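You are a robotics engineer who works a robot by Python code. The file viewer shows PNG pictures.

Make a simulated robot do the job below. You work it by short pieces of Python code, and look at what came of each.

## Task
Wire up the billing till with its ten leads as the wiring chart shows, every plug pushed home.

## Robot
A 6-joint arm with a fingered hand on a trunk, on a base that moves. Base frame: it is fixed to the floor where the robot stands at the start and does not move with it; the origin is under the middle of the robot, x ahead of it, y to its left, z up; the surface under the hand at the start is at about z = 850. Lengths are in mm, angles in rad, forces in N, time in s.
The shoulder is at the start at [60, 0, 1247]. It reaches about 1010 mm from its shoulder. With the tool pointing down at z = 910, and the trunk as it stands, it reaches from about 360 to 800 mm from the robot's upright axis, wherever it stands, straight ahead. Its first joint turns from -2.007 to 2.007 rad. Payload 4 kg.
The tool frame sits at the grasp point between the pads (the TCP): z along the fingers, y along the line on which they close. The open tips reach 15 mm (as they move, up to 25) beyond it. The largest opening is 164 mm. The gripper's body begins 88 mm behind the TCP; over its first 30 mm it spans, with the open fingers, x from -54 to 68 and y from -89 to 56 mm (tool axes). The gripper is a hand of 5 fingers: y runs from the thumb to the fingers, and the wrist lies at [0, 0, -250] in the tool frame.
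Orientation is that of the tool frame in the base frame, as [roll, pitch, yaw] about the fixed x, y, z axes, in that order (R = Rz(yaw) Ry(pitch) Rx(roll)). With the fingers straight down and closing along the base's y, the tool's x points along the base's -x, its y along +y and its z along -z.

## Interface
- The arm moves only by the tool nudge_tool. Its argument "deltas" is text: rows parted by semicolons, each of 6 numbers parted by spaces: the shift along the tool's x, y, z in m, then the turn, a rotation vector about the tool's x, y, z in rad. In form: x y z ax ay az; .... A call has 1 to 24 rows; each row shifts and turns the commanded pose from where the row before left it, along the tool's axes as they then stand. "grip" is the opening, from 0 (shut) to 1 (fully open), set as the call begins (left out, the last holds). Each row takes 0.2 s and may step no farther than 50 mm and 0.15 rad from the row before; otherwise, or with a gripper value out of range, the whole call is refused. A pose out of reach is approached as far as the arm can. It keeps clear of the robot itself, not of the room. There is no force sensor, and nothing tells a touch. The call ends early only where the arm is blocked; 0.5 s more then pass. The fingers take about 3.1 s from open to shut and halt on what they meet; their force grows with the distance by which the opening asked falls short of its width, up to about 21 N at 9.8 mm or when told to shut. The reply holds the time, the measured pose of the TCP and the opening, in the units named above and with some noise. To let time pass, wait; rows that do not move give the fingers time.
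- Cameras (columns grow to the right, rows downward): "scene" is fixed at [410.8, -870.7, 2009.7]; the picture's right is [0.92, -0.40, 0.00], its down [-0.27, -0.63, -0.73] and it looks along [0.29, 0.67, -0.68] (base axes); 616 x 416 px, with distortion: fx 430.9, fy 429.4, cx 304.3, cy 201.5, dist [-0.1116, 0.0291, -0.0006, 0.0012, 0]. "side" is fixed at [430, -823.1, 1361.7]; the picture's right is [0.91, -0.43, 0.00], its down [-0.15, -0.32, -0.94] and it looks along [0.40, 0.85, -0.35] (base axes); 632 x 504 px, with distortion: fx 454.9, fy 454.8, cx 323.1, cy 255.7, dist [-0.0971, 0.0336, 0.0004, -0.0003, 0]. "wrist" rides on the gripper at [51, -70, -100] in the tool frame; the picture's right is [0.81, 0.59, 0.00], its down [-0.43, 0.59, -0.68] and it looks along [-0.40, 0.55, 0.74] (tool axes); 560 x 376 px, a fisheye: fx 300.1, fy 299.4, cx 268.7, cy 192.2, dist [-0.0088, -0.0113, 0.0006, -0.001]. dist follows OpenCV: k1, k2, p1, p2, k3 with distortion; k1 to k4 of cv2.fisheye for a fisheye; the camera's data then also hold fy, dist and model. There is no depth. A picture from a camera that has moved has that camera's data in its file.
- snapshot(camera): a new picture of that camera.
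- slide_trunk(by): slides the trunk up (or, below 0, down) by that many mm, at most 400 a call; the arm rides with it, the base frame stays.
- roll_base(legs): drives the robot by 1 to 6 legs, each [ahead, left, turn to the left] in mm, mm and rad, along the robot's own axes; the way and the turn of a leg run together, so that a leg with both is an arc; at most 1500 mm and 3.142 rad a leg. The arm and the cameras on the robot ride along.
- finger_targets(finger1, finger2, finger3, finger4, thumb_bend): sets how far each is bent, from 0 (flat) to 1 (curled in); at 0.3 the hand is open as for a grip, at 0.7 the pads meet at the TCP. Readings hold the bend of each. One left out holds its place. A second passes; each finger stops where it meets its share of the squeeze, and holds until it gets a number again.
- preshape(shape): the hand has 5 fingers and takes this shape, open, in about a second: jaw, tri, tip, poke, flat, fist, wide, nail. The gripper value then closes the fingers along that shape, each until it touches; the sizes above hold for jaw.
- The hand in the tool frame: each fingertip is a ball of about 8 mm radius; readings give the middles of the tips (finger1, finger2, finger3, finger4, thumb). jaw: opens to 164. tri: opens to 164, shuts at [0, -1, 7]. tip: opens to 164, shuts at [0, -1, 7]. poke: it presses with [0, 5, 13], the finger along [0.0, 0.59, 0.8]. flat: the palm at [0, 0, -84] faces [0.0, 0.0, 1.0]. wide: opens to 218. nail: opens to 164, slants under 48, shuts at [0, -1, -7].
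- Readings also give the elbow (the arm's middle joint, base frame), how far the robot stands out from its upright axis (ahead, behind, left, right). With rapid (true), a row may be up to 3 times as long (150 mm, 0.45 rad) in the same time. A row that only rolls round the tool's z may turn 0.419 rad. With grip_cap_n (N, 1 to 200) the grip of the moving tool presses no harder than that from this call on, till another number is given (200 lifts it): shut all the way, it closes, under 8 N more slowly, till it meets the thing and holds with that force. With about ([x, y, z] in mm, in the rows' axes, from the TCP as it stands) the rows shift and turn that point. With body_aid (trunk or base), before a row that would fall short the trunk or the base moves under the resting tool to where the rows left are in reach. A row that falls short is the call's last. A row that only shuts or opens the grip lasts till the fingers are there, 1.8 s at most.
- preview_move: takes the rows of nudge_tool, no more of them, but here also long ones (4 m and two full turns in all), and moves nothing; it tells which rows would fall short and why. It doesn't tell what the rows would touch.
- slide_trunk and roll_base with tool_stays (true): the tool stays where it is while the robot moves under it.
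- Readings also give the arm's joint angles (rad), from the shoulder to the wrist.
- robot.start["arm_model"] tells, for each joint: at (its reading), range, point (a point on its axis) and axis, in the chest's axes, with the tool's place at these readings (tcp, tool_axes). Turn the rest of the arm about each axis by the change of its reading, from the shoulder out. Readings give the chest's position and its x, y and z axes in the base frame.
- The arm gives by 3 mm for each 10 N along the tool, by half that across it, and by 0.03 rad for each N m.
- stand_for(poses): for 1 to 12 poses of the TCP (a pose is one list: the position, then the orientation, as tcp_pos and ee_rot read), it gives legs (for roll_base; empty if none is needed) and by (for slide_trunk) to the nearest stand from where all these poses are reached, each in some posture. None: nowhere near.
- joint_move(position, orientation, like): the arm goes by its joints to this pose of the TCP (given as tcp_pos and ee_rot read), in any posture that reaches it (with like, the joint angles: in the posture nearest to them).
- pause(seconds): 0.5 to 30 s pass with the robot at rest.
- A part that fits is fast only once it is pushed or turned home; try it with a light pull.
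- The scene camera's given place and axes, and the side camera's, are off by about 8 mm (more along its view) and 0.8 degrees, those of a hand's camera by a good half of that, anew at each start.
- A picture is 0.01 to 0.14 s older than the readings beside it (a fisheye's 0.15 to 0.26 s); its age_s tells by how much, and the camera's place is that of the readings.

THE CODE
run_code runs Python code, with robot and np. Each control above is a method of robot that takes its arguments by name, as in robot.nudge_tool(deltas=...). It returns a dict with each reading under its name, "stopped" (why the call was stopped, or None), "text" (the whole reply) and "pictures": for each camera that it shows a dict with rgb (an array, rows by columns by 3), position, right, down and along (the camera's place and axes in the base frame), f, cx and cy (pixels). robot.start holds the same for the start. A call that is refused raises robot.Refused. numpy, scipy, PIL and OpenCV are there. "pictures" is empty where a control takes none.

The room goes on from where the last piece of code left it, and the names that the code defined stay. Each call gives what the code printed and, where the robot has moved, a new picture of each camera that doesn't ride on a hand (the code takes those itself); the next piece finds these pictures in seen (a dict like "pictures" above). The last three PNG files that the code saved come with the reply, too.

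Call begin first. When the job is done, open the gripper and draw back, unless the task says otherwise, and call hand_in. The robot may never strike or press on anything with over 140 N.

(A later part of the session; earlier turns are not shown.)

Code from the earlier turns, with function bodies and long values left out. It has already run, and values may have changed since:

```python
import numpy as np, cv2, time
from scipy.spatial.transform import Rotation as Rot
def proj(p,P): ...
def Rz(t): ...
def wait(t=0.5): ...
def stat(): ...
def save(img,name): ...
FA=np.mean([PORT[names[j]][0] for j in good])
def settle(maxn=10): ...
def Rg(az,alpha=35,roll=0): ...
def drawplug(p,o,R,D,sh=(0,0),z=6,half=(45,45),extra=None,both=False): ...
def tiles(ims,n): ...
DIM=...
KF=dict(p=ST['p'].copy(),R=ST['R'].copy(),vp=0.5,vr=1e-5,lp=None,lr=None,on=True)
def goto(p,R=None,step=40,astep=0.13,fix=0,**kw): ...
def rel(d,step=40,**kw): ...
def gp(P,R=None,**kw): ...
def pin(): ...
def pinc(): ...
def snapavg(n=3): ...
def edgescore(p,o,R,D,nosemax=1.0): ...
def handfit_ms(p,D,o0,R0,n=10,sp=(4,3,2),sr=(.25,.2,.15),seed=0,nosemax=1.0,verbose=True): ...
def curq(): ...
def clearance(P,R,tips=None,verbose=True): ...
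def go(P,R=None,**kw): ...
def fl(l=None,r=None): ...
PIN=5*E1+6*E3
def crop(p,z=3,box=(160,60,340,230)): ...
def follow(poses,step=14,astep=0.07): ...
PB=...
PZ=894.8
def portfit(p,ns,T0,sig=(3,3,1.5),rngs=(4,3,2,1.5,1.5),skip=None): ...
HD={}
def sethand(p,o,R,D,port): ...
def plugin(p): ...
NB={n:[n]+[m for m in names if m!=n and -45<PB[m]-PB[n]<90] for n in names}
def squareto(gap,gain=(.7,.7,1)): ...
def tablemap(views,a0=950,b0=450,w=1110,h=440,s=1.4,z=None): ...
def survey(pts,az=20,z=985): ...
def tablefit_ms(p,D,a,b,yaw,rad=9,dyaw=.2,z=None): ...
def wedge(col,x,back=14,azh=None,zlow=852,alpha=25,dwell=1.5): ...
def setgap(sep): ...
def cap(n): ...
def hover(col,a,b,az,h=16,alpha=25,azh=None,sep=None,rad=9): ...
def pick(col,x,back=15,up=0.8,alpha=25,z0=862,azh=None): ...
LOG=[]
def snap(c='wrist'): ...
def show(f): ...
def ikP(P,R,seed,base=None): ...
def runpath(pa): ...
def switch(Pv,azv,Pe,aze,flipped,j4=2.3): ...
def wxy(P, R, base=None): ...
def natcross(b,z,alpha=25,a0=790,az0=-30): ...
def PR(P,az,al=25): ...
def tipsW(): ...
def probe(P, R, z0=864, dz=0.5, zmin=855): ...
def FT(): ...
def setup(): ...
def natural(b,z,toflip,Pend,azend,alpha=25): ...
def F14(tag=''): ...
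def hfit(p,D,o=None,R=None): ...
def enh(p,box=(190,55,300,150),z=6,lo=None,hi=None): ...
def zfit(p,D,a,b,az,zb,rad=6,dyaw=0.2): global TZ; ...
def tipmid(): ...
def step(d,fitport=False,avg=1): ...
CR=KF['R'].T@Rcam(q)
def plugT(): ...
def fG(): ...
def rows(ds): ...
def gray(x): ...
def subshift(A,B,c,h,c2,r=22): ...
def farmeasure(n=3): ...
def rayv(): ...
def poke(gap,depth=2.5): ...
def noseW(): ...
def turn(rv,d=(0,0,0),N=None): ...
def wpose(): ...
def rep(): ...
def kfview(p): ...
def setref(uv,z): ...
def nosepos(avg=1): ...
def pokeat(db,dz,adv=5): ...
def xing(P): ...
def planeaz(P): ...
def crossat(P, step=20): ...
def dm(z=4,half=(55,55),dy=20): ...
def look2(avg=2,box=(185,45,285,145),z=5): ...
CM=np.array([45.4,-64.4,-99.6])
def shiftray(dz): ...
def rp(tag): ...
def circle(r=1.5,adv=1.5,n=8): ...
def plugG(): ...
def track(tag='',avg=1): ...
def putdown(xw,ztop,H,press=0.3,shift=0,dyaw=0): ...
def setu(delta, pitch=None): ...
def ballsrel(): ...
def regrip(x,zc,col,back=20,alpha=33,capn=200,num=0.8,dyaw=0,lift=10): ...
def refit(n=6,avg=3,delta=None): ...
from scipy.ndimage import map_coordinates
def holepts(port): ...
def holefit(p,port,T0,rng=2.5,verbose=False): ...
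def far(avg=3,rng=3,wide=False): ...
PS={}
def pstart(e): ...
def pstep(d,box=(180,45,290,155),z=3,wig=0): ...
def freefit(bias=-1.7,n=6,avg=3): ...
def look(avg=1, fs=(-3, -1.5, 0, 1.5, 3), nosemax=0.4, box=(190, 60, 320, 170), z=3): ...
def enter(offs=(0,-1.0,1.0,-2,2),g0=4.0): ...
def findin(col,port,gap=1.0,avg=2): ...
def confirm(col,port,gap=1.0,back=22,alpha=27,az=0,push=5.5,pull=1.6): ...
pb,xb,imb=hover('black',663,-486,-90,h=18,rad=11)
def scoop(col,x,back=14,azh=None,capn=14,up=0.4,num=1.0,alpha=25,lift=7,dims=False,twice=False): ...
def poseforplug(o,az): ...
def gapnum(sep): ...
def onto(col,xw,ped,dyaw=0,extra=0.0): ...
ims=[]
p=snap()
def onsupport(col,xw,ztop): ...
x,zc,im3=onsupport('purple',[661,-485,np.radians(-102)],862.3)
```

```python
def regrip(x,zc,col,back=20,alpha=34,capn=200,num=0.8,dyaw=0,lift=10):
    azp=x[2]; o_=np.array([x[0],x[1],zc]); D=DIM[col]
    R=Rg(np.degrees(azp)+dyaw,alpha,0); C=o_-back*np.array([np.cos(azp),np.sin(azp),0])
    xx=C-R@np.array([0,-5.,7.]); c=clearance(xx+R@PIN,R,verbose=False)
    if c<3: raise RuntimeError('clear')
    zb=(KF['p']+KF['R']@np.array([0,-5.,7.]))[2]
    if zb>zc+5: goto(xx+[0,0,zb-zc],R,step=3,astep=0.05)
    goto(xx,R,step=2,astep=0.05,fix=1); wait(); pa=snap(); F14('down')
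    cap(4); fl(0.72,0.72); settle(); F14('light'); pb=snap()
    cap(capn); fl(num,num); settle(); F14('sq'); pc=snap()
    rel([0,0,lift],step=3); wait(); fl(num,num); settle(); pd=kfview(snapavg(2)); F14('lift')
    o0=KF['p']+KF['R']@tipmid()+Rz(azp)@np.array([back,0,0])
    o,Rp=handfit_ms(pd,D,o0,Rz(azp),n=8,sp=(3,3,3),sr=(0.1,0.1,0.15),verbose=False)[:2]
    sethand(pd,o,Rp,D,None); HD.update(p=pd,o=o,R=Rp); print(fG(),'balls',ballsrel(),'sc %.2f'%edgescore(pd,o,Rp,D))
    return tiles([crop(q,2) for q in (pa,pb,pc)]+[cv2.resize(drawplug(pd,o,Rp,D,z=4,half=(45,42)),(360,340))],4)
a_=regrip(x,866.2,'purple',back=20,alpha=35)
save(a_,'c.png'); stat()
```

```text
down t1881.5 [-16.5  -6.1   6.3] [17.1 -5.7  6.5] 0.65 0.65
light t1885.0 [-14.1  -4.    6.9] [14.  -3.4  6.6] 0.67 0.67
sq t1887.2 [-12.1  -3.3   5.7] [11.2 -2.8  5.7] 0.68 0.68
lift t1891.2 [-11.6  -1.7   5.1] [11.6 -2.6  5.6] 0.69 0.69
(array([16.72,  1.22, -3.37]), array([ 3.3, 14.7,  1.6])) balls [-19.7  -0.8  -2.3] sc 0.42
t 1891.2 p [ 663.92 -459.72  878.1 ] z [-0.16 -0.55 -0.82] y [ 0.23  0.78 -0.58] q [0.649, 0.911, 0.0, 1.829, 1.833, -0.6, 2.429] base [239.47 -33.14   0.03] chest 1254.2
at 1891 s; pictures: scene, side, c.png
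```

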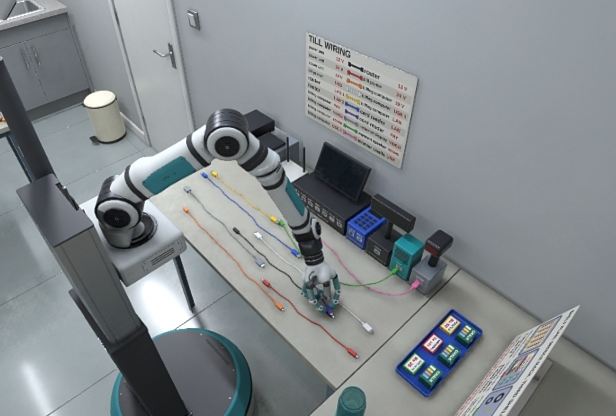

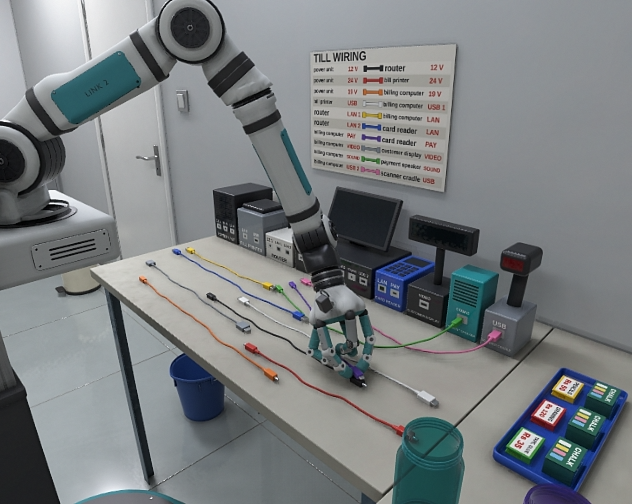

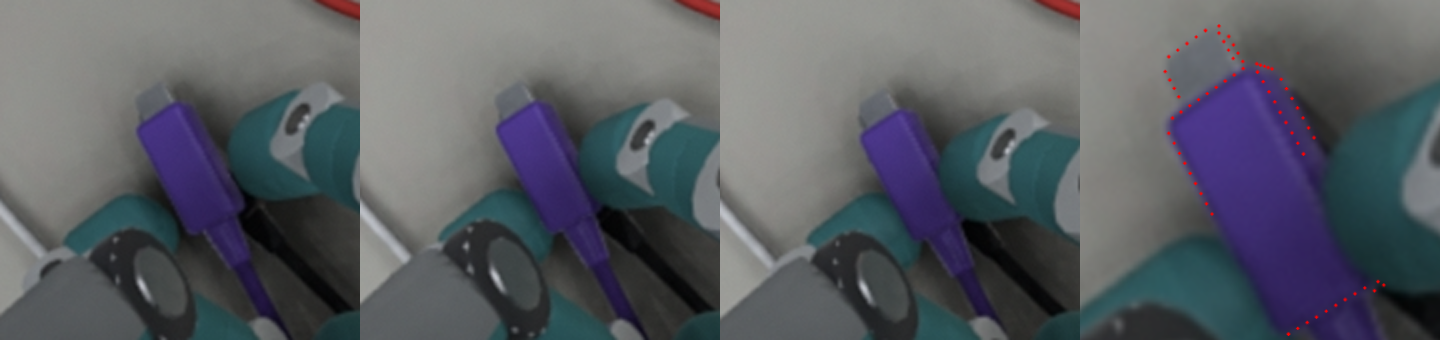

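```python
def atport(port,T0=(-2.5,0,0.2),gap=20,bias=-1.7,rng=6,maxalpha=40):
    HD['port']=port; HD['T']=np.array(T0,float); KF['on']=True
    ot,Rt=plugT(); G=Rg(0,25,0); e=np.degrees(Rot.from_matrix(G@Rt).as_euler('xyz'))
    R=Rg(-e[2],min(25+e[1],maxalpha),0); N=np.array([FA-gap,PB[port],PZ])+HD['T']
    x=N-R@(ot+Rt[:,0]*HD['D'][3])
    print('clear at home %.1f'%clearance(x+R@PIN+[gap+11,0,0],R,verbose=False),ikP(x+R@PIN,R,curq()))
    go(x+R@PIN-[6,0,0],R,step=10,astep=0.06); gp(x+R@PIN,R,step=3); wait()
    freefit(bias); e=far(rng=rng); return e
def lineup(bias=-1.7,gain=(0.7,0.7,1),roll=True):
    e=HD['err']; w=wpose()*np.array(gain)*[roll,1,1]
    turn(-w,[2,-e[1],-e[2]]); wait(); freefit(bias); e=far(rng=2.5); I=[HD['im']]
    rel([max(-e[0]-13,2),-e[1],-e[2]],step=3); wait(); e=far(rng=1.5); I.append(HD['im'])
    return I
ims=[]
rel([0,0,25],step=7)
follow([PR((720,-430,912),-85,32),PR((770,-390,915),-55,28)],step=12,astep=0.07); wait(); track('mid')
crossat(np.array([790,-370,915.]),step=12)
e=atport('crPAY'); save(HD['im'],'m.png'); save(HD['p']['rgb'],'w.png'); stat()
```

```text
mid (array([16.78,  1.48, -3.38]), array([ 3.3, 14.7,  1.7])) sc 0.58
cross at [ 790. -370.  915.] az -34.3 alpha 26.1
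[0.68 0.74 1.94 1.44 0.11 1.48]
clear at home 10.0 [0.66 0.94 1.73 1.9  0.39 0.73]
free (array([16.77,  2.31, -5.57]), array([ 1.8, 19.1,  2.2])) balls [-20.2  -1.6  -1.7] world [1.2 4.4 0.4] sc 0.55
far: nose-port [-16.83   0.81  -3.76] T [-4.   0.7  0.2] hole 0.49 edge-hole [ 0.2 -0.2] rpy [1.2 4.4 1. ] sc 0.50
t 1905.9 p [ 883.92 -346.97  897.  ] z [ 0.64 -0.02 -0.77] y [-0.77  0.02 -0.64] q [0.663, 0.939, 0.0, 1.735, 1.901, 0.396, 0.724] base [239.47 -33.14   0.03] chest 1254.2
at 1906 s; pictures: scene, side, m.png, w.png
```

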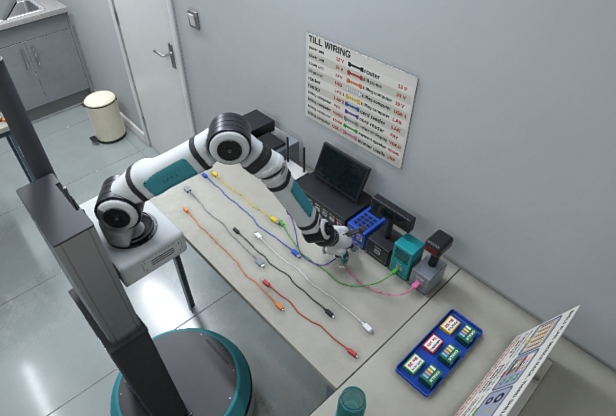

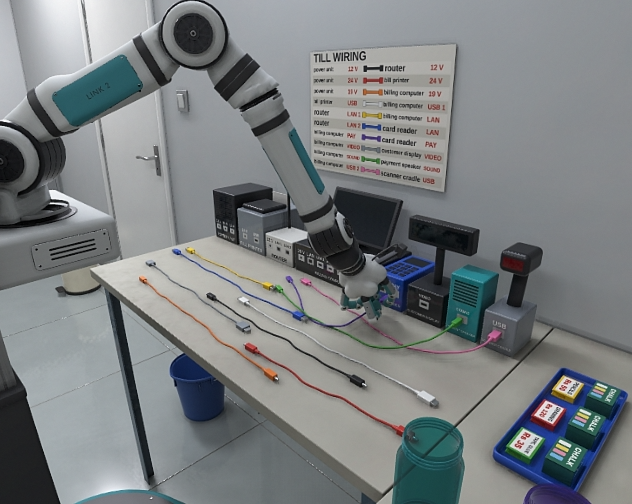

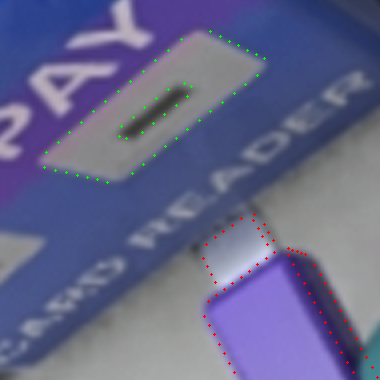

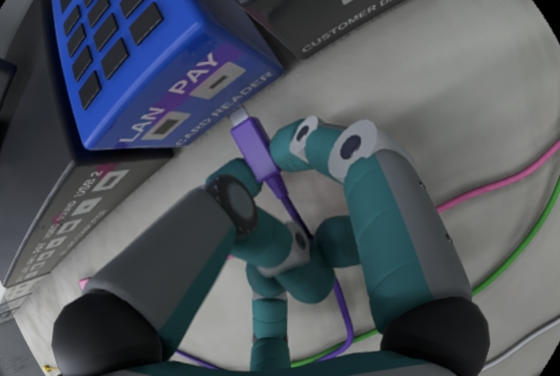

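```python
def setpose(pitchG=None,delta=None,rollG=None):
    # impose pitch (in the hand) and ball offset, then refit the slide in the picture
    ot,Rt=plugT(); G=Rg(0,25,0); e=Rot.from_matrix(G@Rt).as_euler('xyz')
    if pitchG is not None: e[1]=np.radians(pitchG)
    if rollG is not None: e[0]=np.radians(rollG)
    HD['Rc']=CR.T@(G.T@Rot.from_euler('xyz',e).as_matrix())
    for it in range(2):
        if delta is not None:
            for k in range(3):
                ot,Rt=plugT(); cur=(tipmid()-ot)@Rt[:,2]; r=CM-ot; r/=(r@Rt[:,2]); HD['oc']=CR.T@(ot+r*(cur-delta)-CM)
        look(1,fs=(0,),nosemax=1.0); ims.pop()
    print('set',fG(),'balls',ballsrel())
def contact(avg=3):
    # where does the nose's line of sight meet the panel, relative to the hole?
    look(avg,fs=(-1,0,1),nosemax=1.0); ims.pop(); p=kfview(HD['p']); o,R=plugin(p); N=o+R[:,0]*HD['D'][3]
    u=(N-p['position'])/np.linalg.norm(N-p['position']); rad=HD['D'][4]/2+2.5
    skip=lambda X: np.linalg.norm(np.cross(X-N,u),axis=1)<rad
    T=portfit(p,NB[HD['port']],HD['T'],sig=(1.0,1.0,0.03),rngs=(3,2,1.5,1.5),skip=skip); T=np.array(T[0] if isinstance(T,tuple) else T)
    e=N-(np.array([FA,PB[HD['port']],PZ])+T); r=-u/(-u[2])
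    t=-e[0]/r[0]; ec=e+r*t
    print('contact: apparent',e.round(2),'k %.2f'%r[0],'-> on panel b %.2f z %.2f'%(ec[1],ec[2]),'dT',(T-HD['T']).round(2))
    return ec,t
turn([0,2.5,0]); wait(); setpose(12,0.0,0); e=far(rng=2)
rel([2,-e[1],-e[2]],step=2); wait(); e=far(rng=2)
rel([-e[0]-7,-e[1],-e[2]],step=3); wait(); e=far(rng=1.5); I=[HD['im']]
KF['on']=False
pstart(e); pstep([-e[0]-1.5,-e[1],-e[2]],box=(185,55,285,155),z=4)
for k in range(4):
    if pstep([1.3,0,0],box=(185,55,285,155),z=4)>0.55: break
ec,t=contact(); save(tiles(ims,4),'e.png')
```

```text
set (array([17.08,  2.04, -4.87]), array([-0.6, 12. , -0.3])) balls [-20.4  -2.1  -0. ]
far: nose-port [-17.43  -1.51  -0.28] T [-3.6  1.4  0.2] hole 0.43 edge-hole [ 0.2 -0.2] rpy [-0.7 -0.3 -2. ] sc 0.49
far: nose-port [-15.9    0.34  -0.6 ] T [-3.1  1.3  0.2] hole 0.40 edge-hole [ 0.2 -0.1] rpy [-0.7 -0.3 -1.9] sc 0.41
far: nose-port [-6.83  0.28 -0.15] T [-2.9  1.4  0.2] hole 0.27 edge-hole [0.2 0. ] rpy [-0.7 -0.3 -0.9] sc 0.52
cmd -1.5 back 0.00 depth~-1.50 [ 2.07 -4.87] [-0.5 12.   0.2] sc 0.51
cmd -0.2 back 0.20 depth~-0.51 [ 2.35 -4.83] [-0.4 12.   0.8] sc 0.50
cmd 1.1 back 1.02 depth~-0.48 [ 1.78 -4.65] [-0.8 12.  -0.9] sc 0.48
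contact: apparent [-0.2  -0.2   0.01] k -0.34 -> on panel b 0.02 z -0.58 dT [ 0.28 -0.46 -0.  ]
at 1917 s; pictures: scene, side, e.png
```

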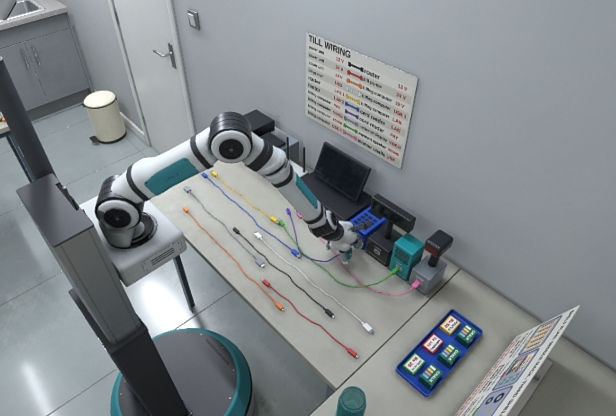

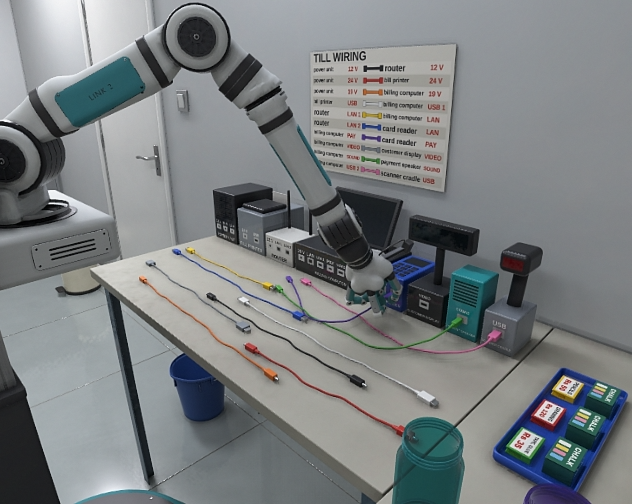

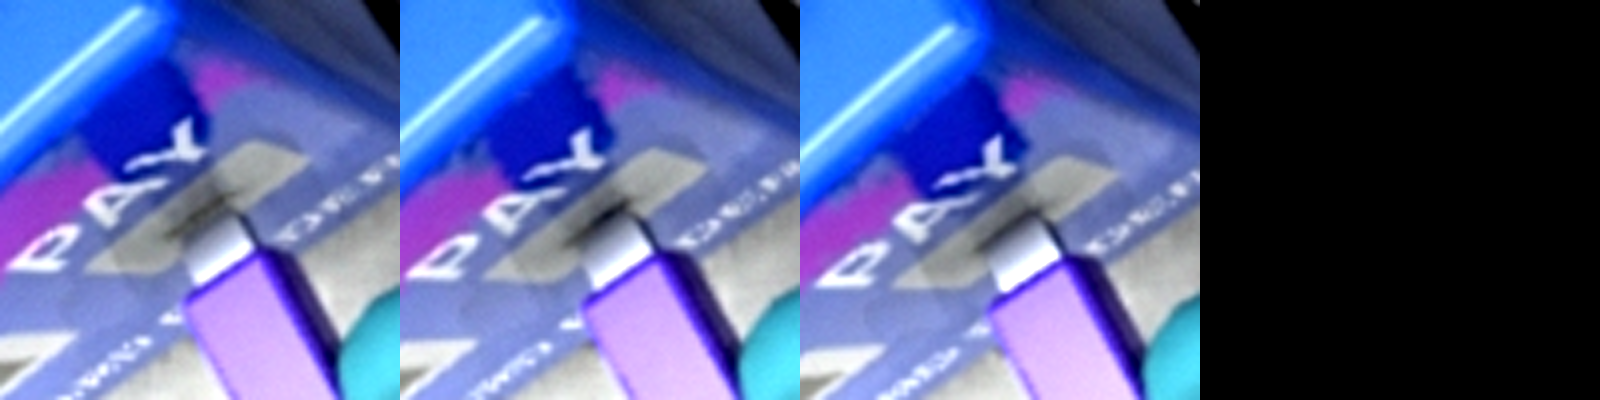

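```python
import inspect
rel([-9,0,0],step=3); wait(); ims.clear(); rel([1.5,0,0]); wait(); e=far(rng=1.5); print(fG(),ballsrel()); F14()
save(tiles([HD['im'],cv2.resize(enh(HD['p'],box=(180,45,290,155),z=4),(380,380))],2),'a.png')
```

```text
far: nose-port [-6.87 -0.2   0.  ] T [-2.8  1.3  0.2] hole 0.27 edge-hole [ 0.2 -0.2] rpy [-0.7 -0.3 -1.5] sc 0.51
(array([16.71,  1.94, -4.79]), array([-0.5, 12. ,  0.2])) [-20.6  -2.3  -0.4]
 t1920.8 [-11.8  -2.2   5. ] [12.7 -0.7  5.7] 0.69 0.69
at 1921 s; pictures: scene, side, a.png
```

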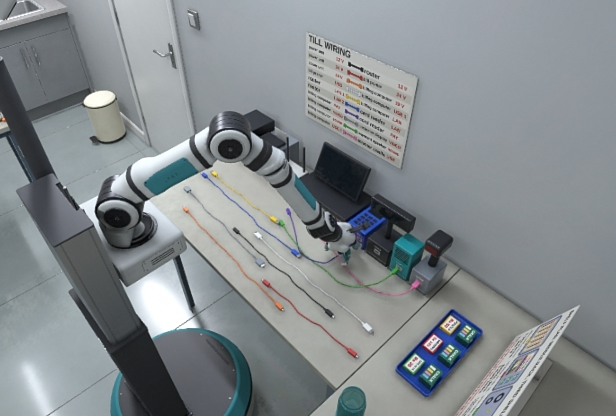

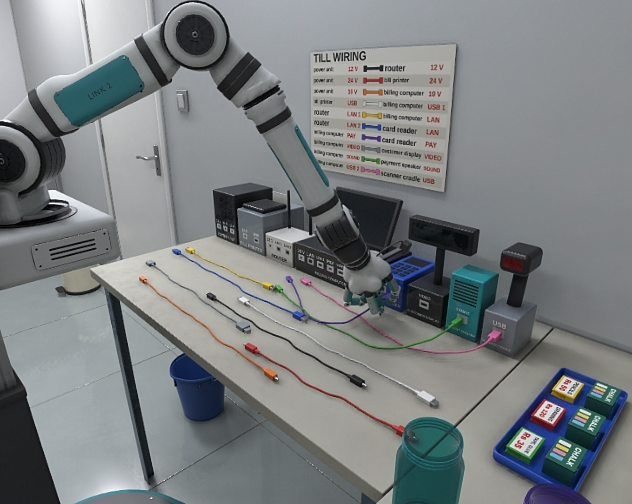

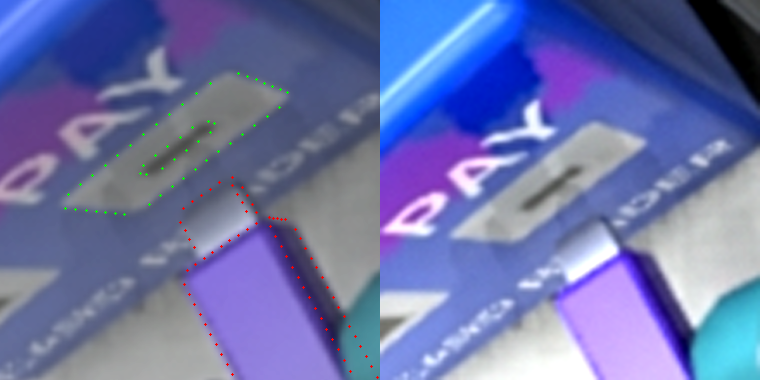

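```python
t=enter(offs=(0.9,1.8))
print(t); save(tiles(ims,4),'a.png')
```

```text
cmd -0.8 back 0.28 depth~-1.23 [ 1.44 -4.72] [-0.8 12.  -1.2] sc 0.51
cmd 1.4 back 0.65 depth~0.39 [ 1.41 -4.59] [-0.8 12.  -1.2] sc 0.50
  offset 0.9 -> back 0.65
cmd -0.8 back -0.02 depth~-0.77 [ 1.7  -4.73] [-0.9 12.  -1.4] sc 0.49
cmd 1.4 back 1.48 depth~-0.89 [ 1.76 -4.42] [-0.6 12.  -0. ] sc 0.47
  offset 1.8 -> back 1.48
None
at 1927 s; pictures: scene, side, a.png
```

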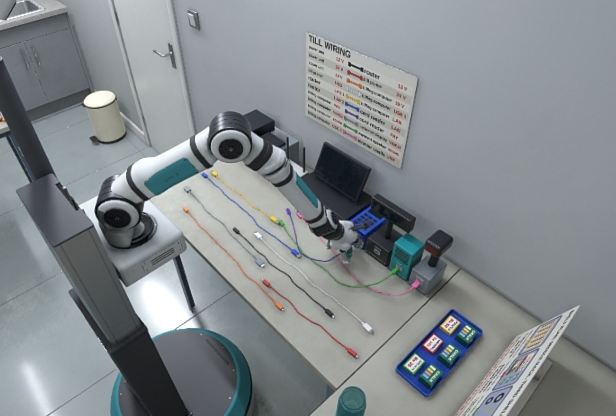

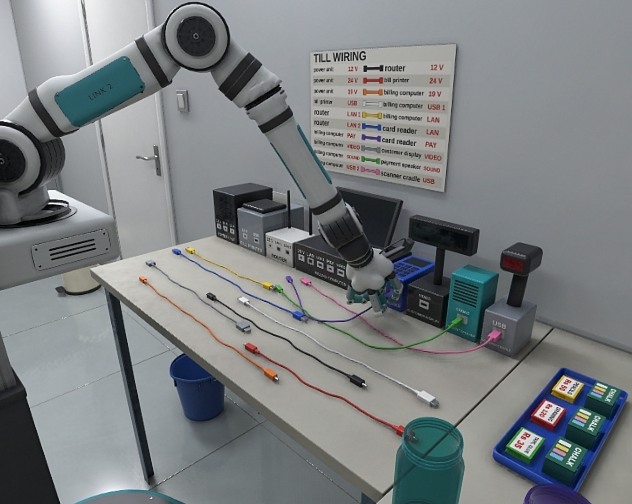

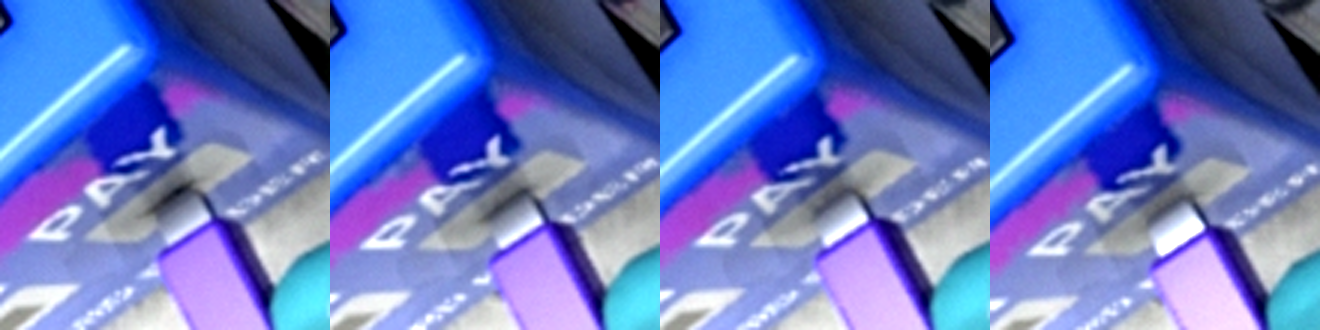

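```python
ims.clear(); pstep([-1.4,0,0]); ec,t=contact()
rel([-8,0,0],step=3); wait(); rel([1.5,0,0]); wait(); e=far(rng=1.5); print(fG(),ballsrel(), rayv())
save(tiles([HD['im'],cv2.resize(ims[0],(380,380))],2),'a.png')
```

```text
cmd 0.0 back 0.91 depth~-1.41 [ 2.11 -4.54] [-0.5 12.   0.6] sc 0.47
contact: apparent [-0.01 -0.13  1.79] k -0.34 -> on panel b -0.12 z 1.78 dT [-1.17 -0.09 -0.  ]
far: nose-port [-5.01 -1.25  1.8 ] T [-4.6  1.9  0.2] hole 0.29 edge-hole [ 0.1 -0. ] rpy [-0.7 -0.3 -0.7] sc 0.47
(array([16.35,  1.91, -4.71]), array([-0.4, 12. ,  0.9])) [-20.6  -1.4  -0.5] [-0.34 -0.39  1.  ]
at 1932 s; pictures: scene, side, a.png
```

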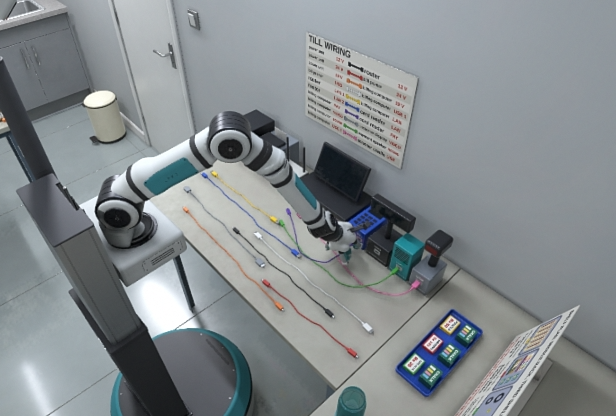

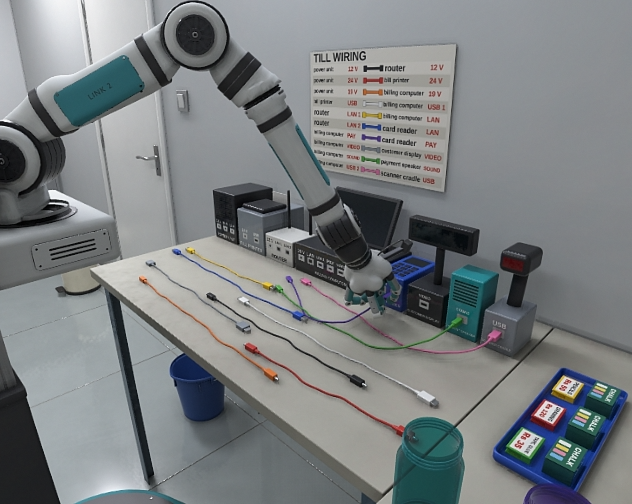

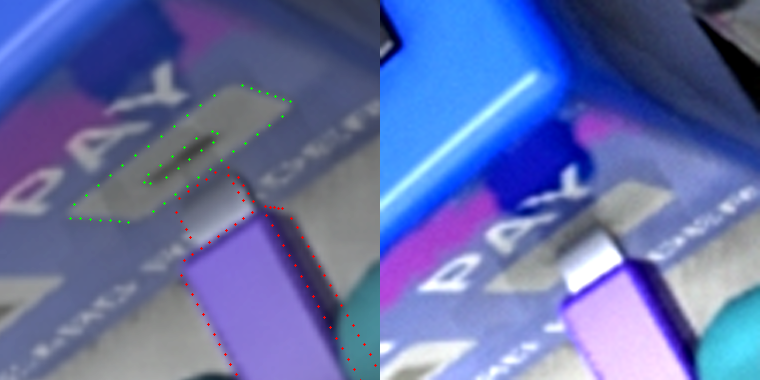

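```python
rel([-9,0.6,-1.5],step=3); wait(); rel([3,0,0]); wait(); e=far(rng=2.5); rel([max(-e[0]-7,2),-e[1],0]); wait(); e=far(rng=1.5); im0=HD['im']
t=enter(offs=(0.3,)); print(t); save(tiles([cv2.resize(im0,(330,330))]+ims,4),'a.png')
```

```text
far: nose-port [-11.74  -0.84   0.3 ] T [-3.9  2.   0.2] hole 0.35 edge-hole [ 0.2 -0.1] rpy [-0.7 -0.3 -1.3] sc 0.48
far: nose-port [-6.45  0.71  0.3 ] T [-4.4  1.2  0.2] hole 0.26 edge-hole [ 0.3 -0.1] rpy [-0.7 -0.3 -1.4] sc 0.54
cmd -0.8 back 0.08 depth~-0.92 [ 1.73 -4.69] [-0.7 12.  -0.4] sc 0.50
cmd 1.4 back 0.33 depth~0.89 [ 1.81 -4.62] [-0.7 12.  -0.6] sc 0.50
  offset 0.3 -> back 0.33
0.3
at 1940 s; pictures: scene, side, a.png
```

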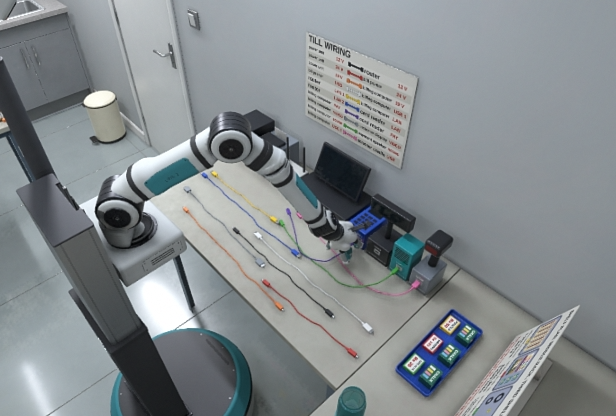

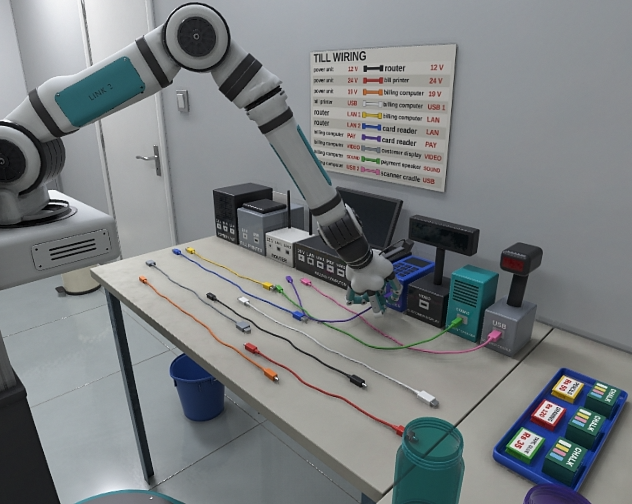

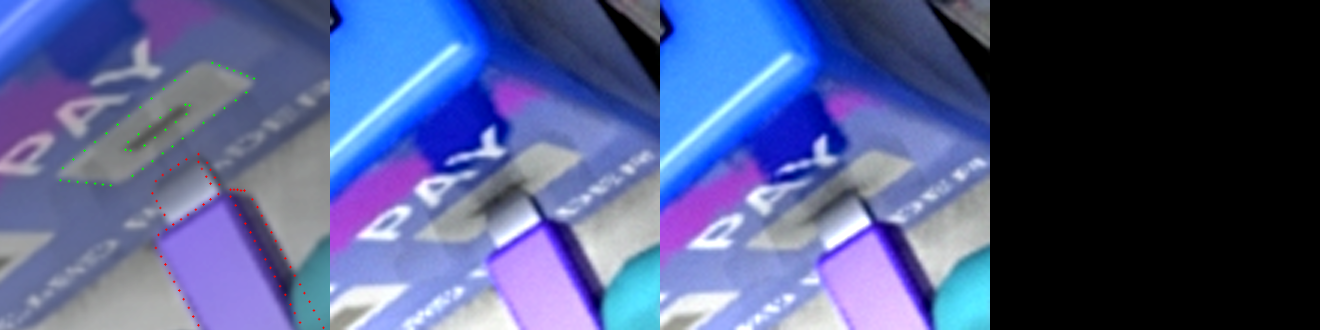

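```python
ims.clear()
for w in (0,1.0,1.5,2.0):
    b=pstep([1.3,0,0],wig=w)
    if b>3.5: break
F14(); save(tiles(ims,4),'a.png')
```

```text
cmd 2.7 back 0.59 depth~1.79 [ 2.13 -4.57] [-0.5 12.   0.5] sc 0.48
cmd 4.0 back 1.63 depth~1.47 [ 1.65 -4.34] [-0.7 12.  -0.6] sc 0.46
cmd 5.3 back 2.28 depth~1.77 [ 1.9  -4.21] [-0.5 12.   0.4] sc 0.45
cmd 6.6 back 2.82 depth~2.23 [ 2.12 -4.1 ] [-0.4 12.   0.8] sc 0.48
 t1949.5 [-11.8   1.6   4.7] [11.9  1.   5.3] 0.7 0.69
at 1950 s; pictures: scene, side, a.png
```

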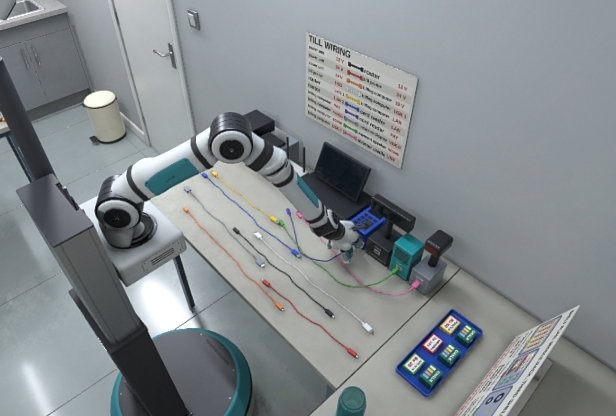

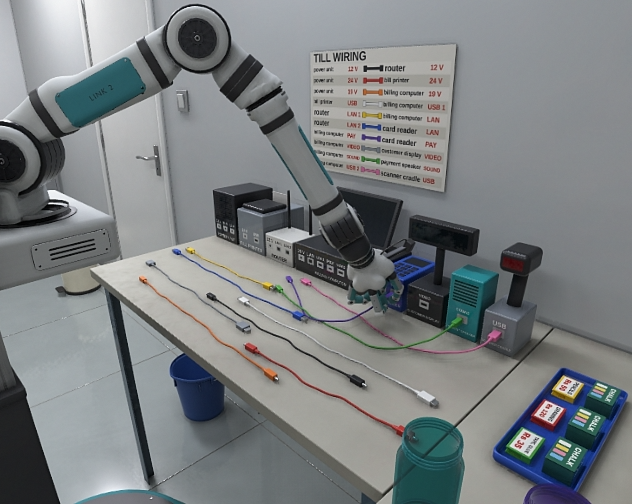

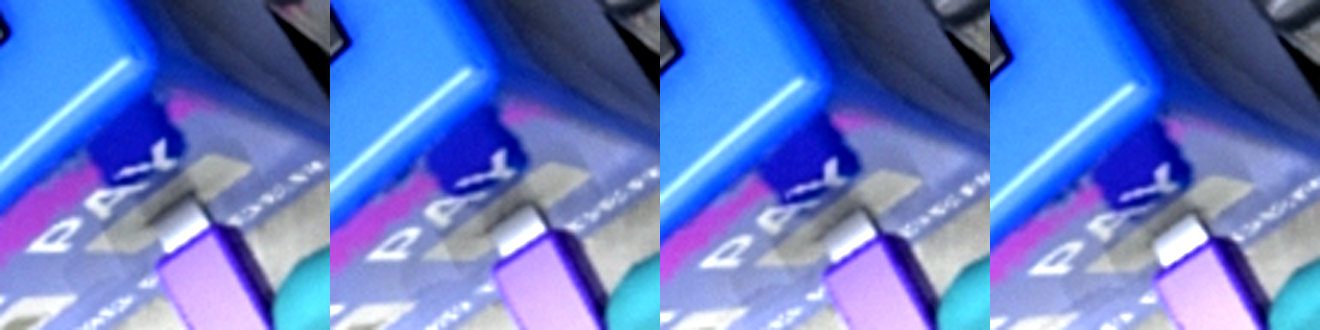

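```python
p=snapavg(3); o0,R0=plugin(p)
o,R=handfit_ms(p,HD['D'],o0,R0,n=8,sp=(3,3,4),sr=(0.12,0.2,0.12),verbose=False,nosemax=0.4)[:2]
print(np.degrees(Rot.from_matrix(R).as_euler('xyz')).round(1),np.degrees(Rot.from_matrix(R0).as_euler('xyz')).round(1),(o-o0).round(1))
ps=[q for q in LOG[-30:]]
save(tiles([enh(HD['pk'],box=(205,85,295,175),z=6),enh(p,box=(205,85,295,175),z=6)],2),'a.png')
q=robot.snapshot(camera='side')['pictures']['side']; save(cv2.resize(q['rgb'][265:325,350:430],None,fx=10,fy=10,interpolation=cv2.INTER_CUBIC),'b.png')
```

```text
[-10.3  -5.2  -2.9] [-0.5 -0.4 -1.1] [ 0.2 -0.1  0.4]
at 1951 s; pictures: scene, side, a.png, b.png
```

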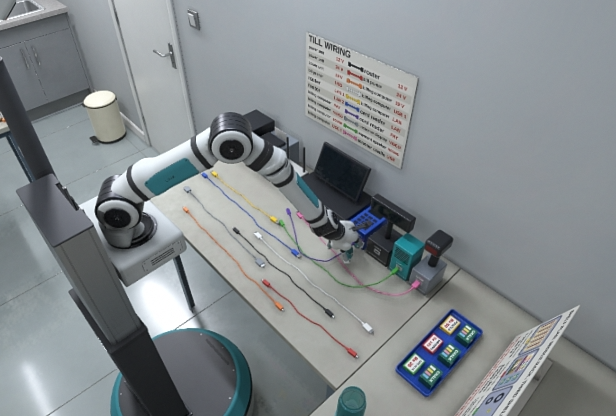

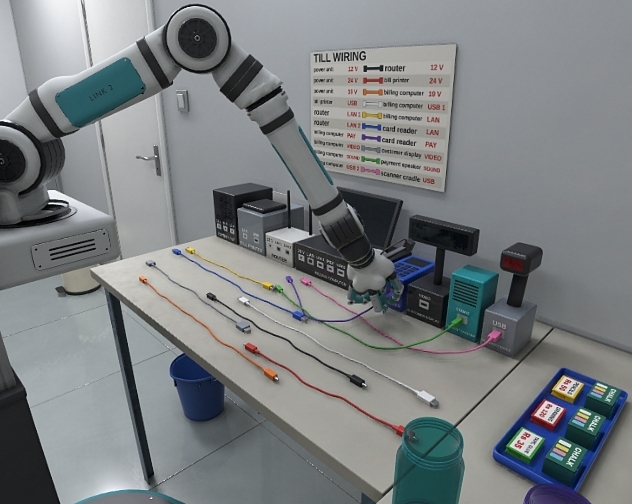

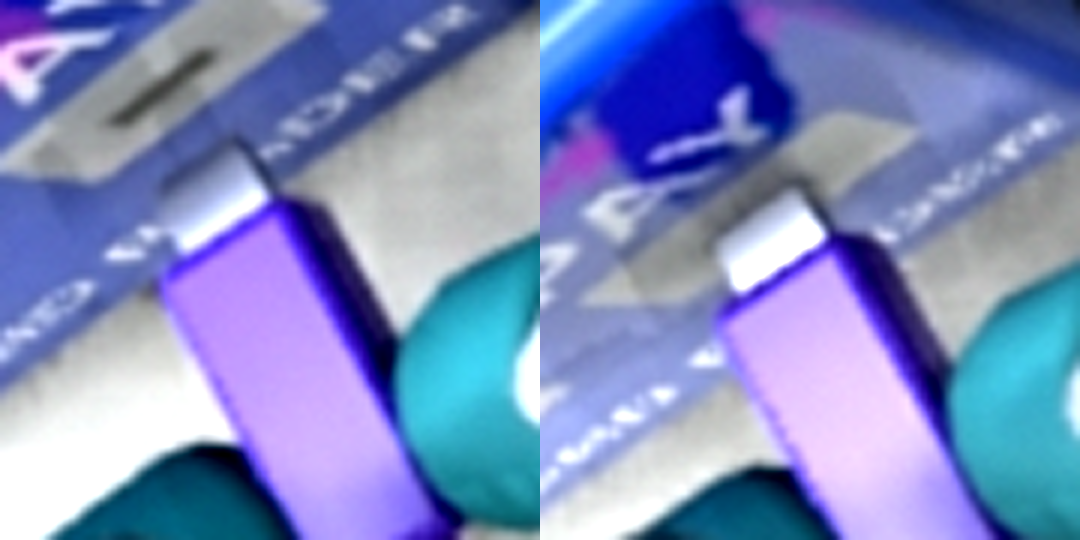

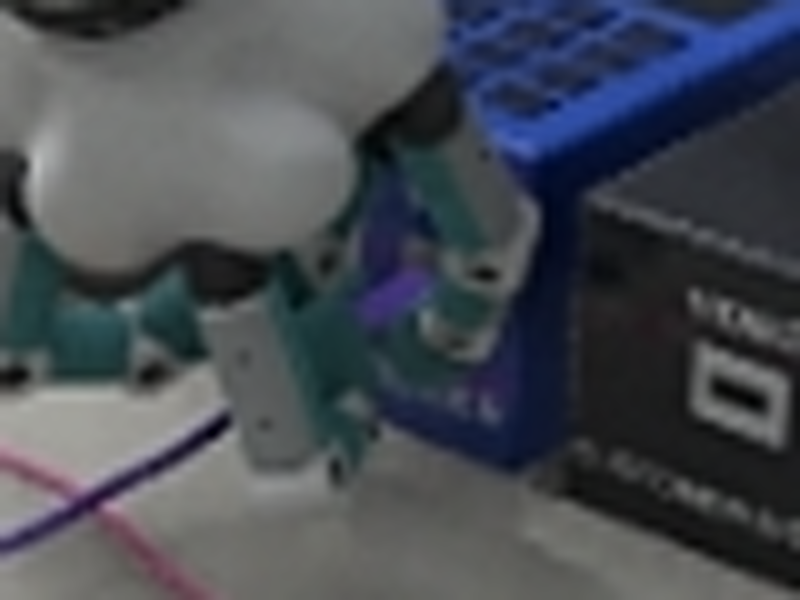

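```python
def shine(p=None):
    p=HD['p'] if p is None else p
    o,R=plugin(p); D=HD['D']; out=[]
    for f in (4,10,16):
        X=np.array([o+R@[-f+i,j,D[2]/2] for i in (-1.5,0,1.5) for j in (-2.5,0,2.5)]); uv=proj(p,X)
        out.append([map_coordinates(p['rgb'][...,c].astype(float),[uv[:,1],uv[:,0]],order=1).mean() for c in range(3)])
    return np.array(out).round(0).astype(int).tolist()
print(shine(HD['pk']),shine())
ims.clear()
pstep([0.01,0,1.2]); print(shine())
pstep([0.3,0,0],wig=1.5); print(shine())
F14(); save(tiles(ims,4),'a.png')
```

```text
[[112, 96, 177], [117, 103, 179], [116, 105, 172]] [[111, 98, 171], [120, 108, 179], [120, 110, 175]]
cmd 6.6 back 2.88 depth~2.15 [ 1.63 -4.08] [-0.8 12.  -1. ] sc 0.47
[[100, 87, 158], [109, 96, 166], [108, 98, 161]]
cmd 6.9 back 3.11 depth~2.09 [ 1.5  -4.03] [-0.7 12.  -0.5] sc 0.45
[[102, 85, 170], [112, 96, 181], [110, 97, 173]]
 t1954.2 [-11.8   1.6   4.7] [11.9  1.   5.3] 0.69 0.7
at 1954 s; pictures: scene, side, a.png
```

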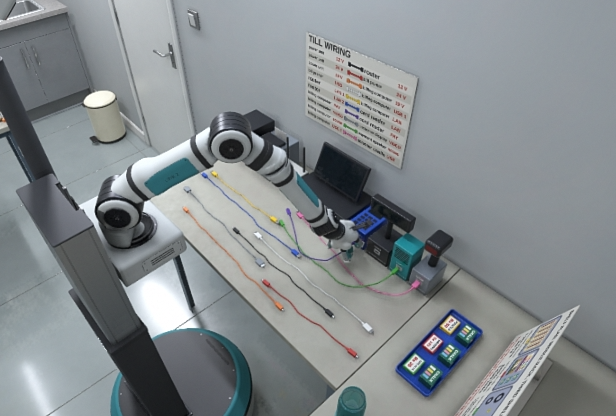

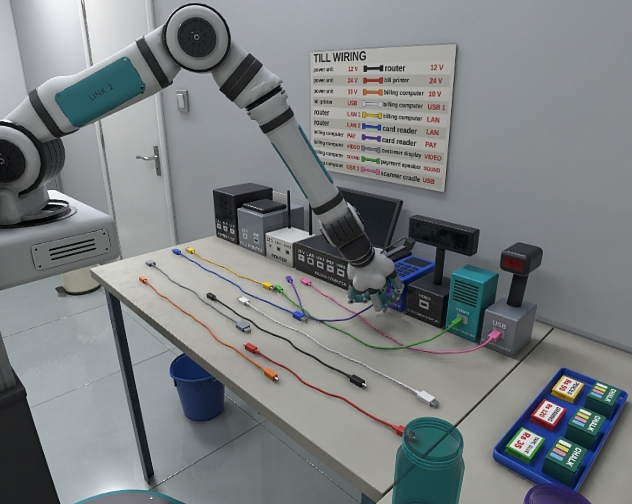

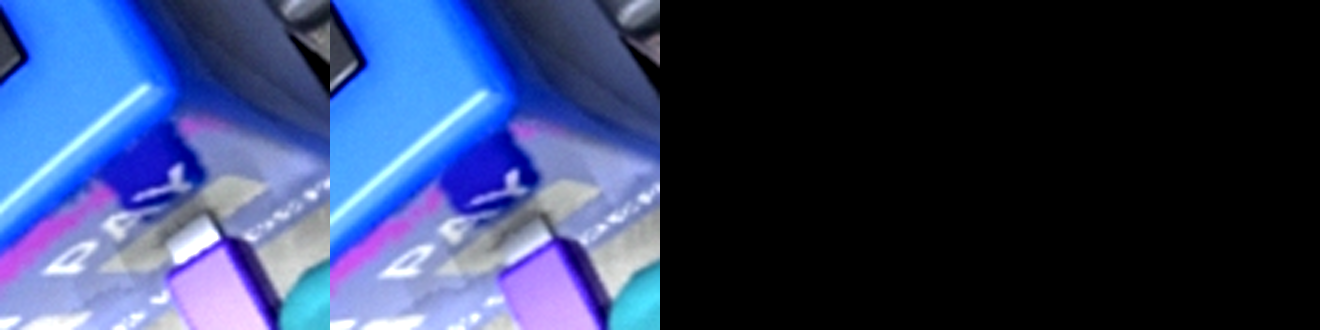

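```python
ims.clear()
for w in (2.4,2.4,2.6):
    b=pstep([1.1,0,0],wig=w)
    if b>5: break
F14(); save(tiles(ims,4),'a.png')
```

```text
cmd 8.0 back 3.40 depth~2.74 [ 1.74 -3.97] [-0.7 12.  -0.6] sc 0.49
cmd 9.1 back 3.82 depth~3.19 [ 1.43 -3.88] [-0.8 12.  -0.9] sc 0.46
cmd 10.2 back 4.57 depth~3.13 [ 1.29 -3.72] [-0.9 12.  -1.6] sc 0.46
 t1962.6 [-12.    1.5   4.7] [11.   1.4  4.3] 0.69 0.7
at 1963 s; pictures: scene, side, a.png
```

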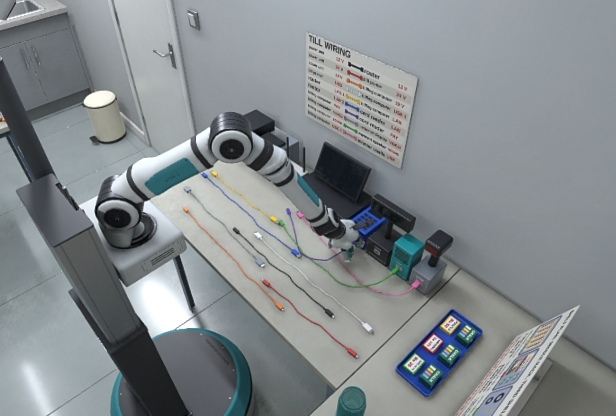

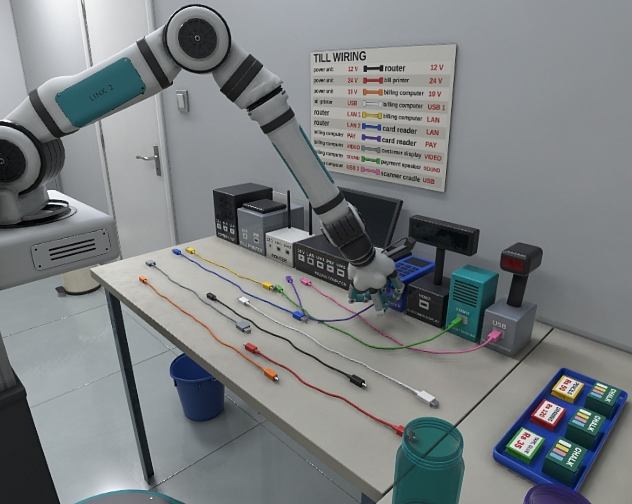

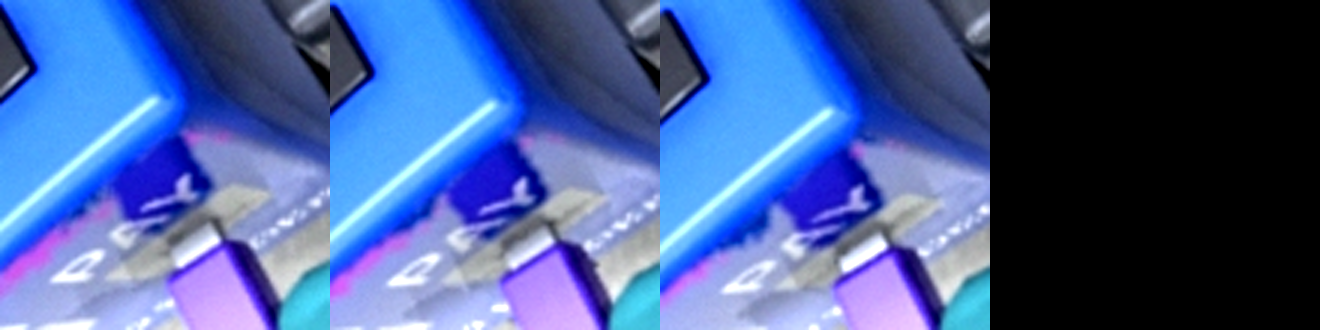

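```python
def rock(rvs,adv=0.0):
    N=noseW(); p0,R0=KF['p'].copy(),KF['R'].copy(); poses=[]
    rvs=list(rvs)+[(0,0,0)]
    for i,rv in enumerate(rvs):
        dR=Rot.from_rotvec(np.radians(rv)).as_matrix(); poses.append((N+dR@(p0-N)+[adv*(i+1)/len(rvs),0,0],dR@R0))
    follow(poses,step=2.5,astep=0.04); PS['cum']+=adv
ims.clear()
rock([(4,0,0),(-4,0,0)]); pstep([0.01,0,0])
rock([(0,3,0),(0,-3,0)]); pstep([0.01,0,0])
pstep([1.0,0,0],wig=2.6)
F14(); save(tiles(ims,4),'a.png')
```

```text
cmd 10.2 back 4.65 depth~3.01 [ 1.81 -3.7 ] [-0.9 12.  -1.3] sc 0.49
cmd 10.2 back 4.31 depth~3.55 [ 1.81 -3.78] [-0.8 12.  -1. ] sc 0.48
cmd 11.2 back 4.35 depth~4.49 [ 1.92 -3.77] [-0.7 12.  -0.6] sc 0.45
 t1971.0 [-12.9   1.7   4.8] [10.3  0.4  5.4] 0.69 0.7
at 1971 s; pictures: scene, side, a.png
```

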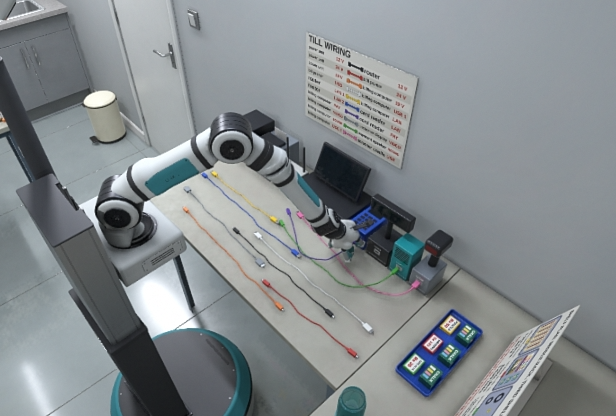

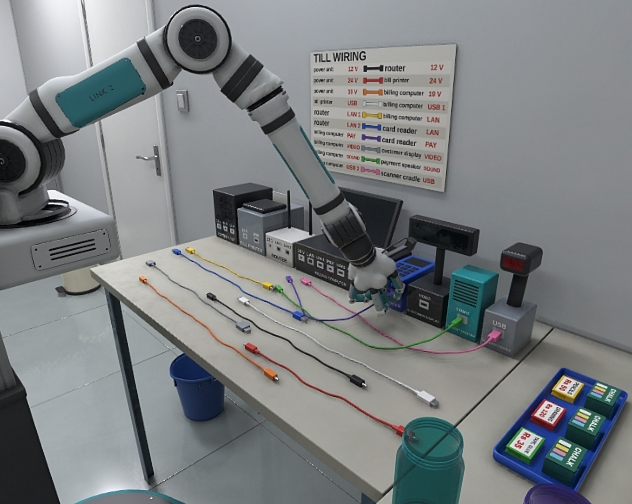

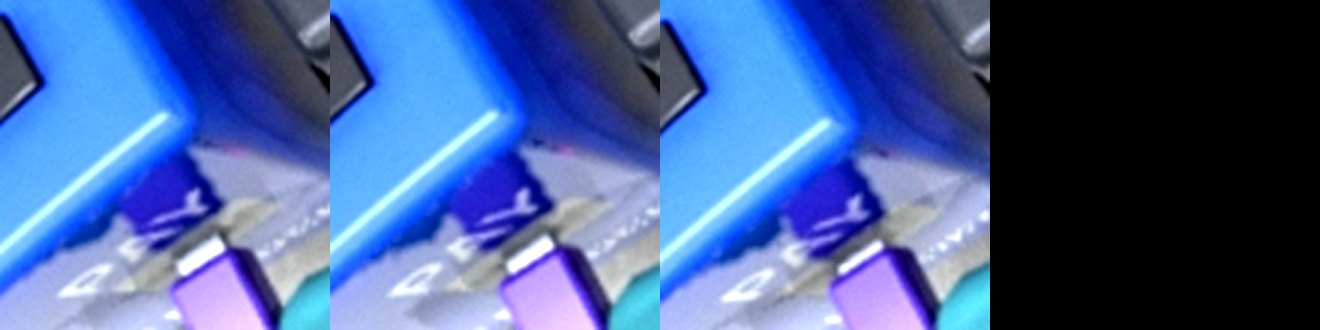

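```python
ims.clear()
for w in (2.6,2.4,2.0):
    b=pstep([1.2,0,0],wig=w)
    if b>6: break
F14(); save(tiles(ims,4),'a.png'); print(clearance(pin(),KF['R']))
```

```text
cmd 12.4 back 5.36 depth~4.12 [ 1.4  -3.55] [-1.  12.  -1.8] sc 0.47
cmd 13.6 back 5.63 depth~4.90 [ 1.27 -3.49] [-1.2 12.  -3.1] sc 0.45
cmd 14.8 back 5.92 depth~5.65 [ 1.45 -3.43] [-0.7 12.  -0.4] sc 0.42
 t1979.4 [-12.3   2.2   4.7] [10.8  1.8  4. ] 0.7 0.7
clear [(12.9, 'cr', 'f4'), (18.6, 'dbase', 'f1'), (31.5, 'comp', 'f4')] table f1,f2,f3,f4,th,cam [ 35.1  33.   33.9  34.2  52.1 159.7]
12.9
at 1979 s; pictures: scene, side, a.png
```

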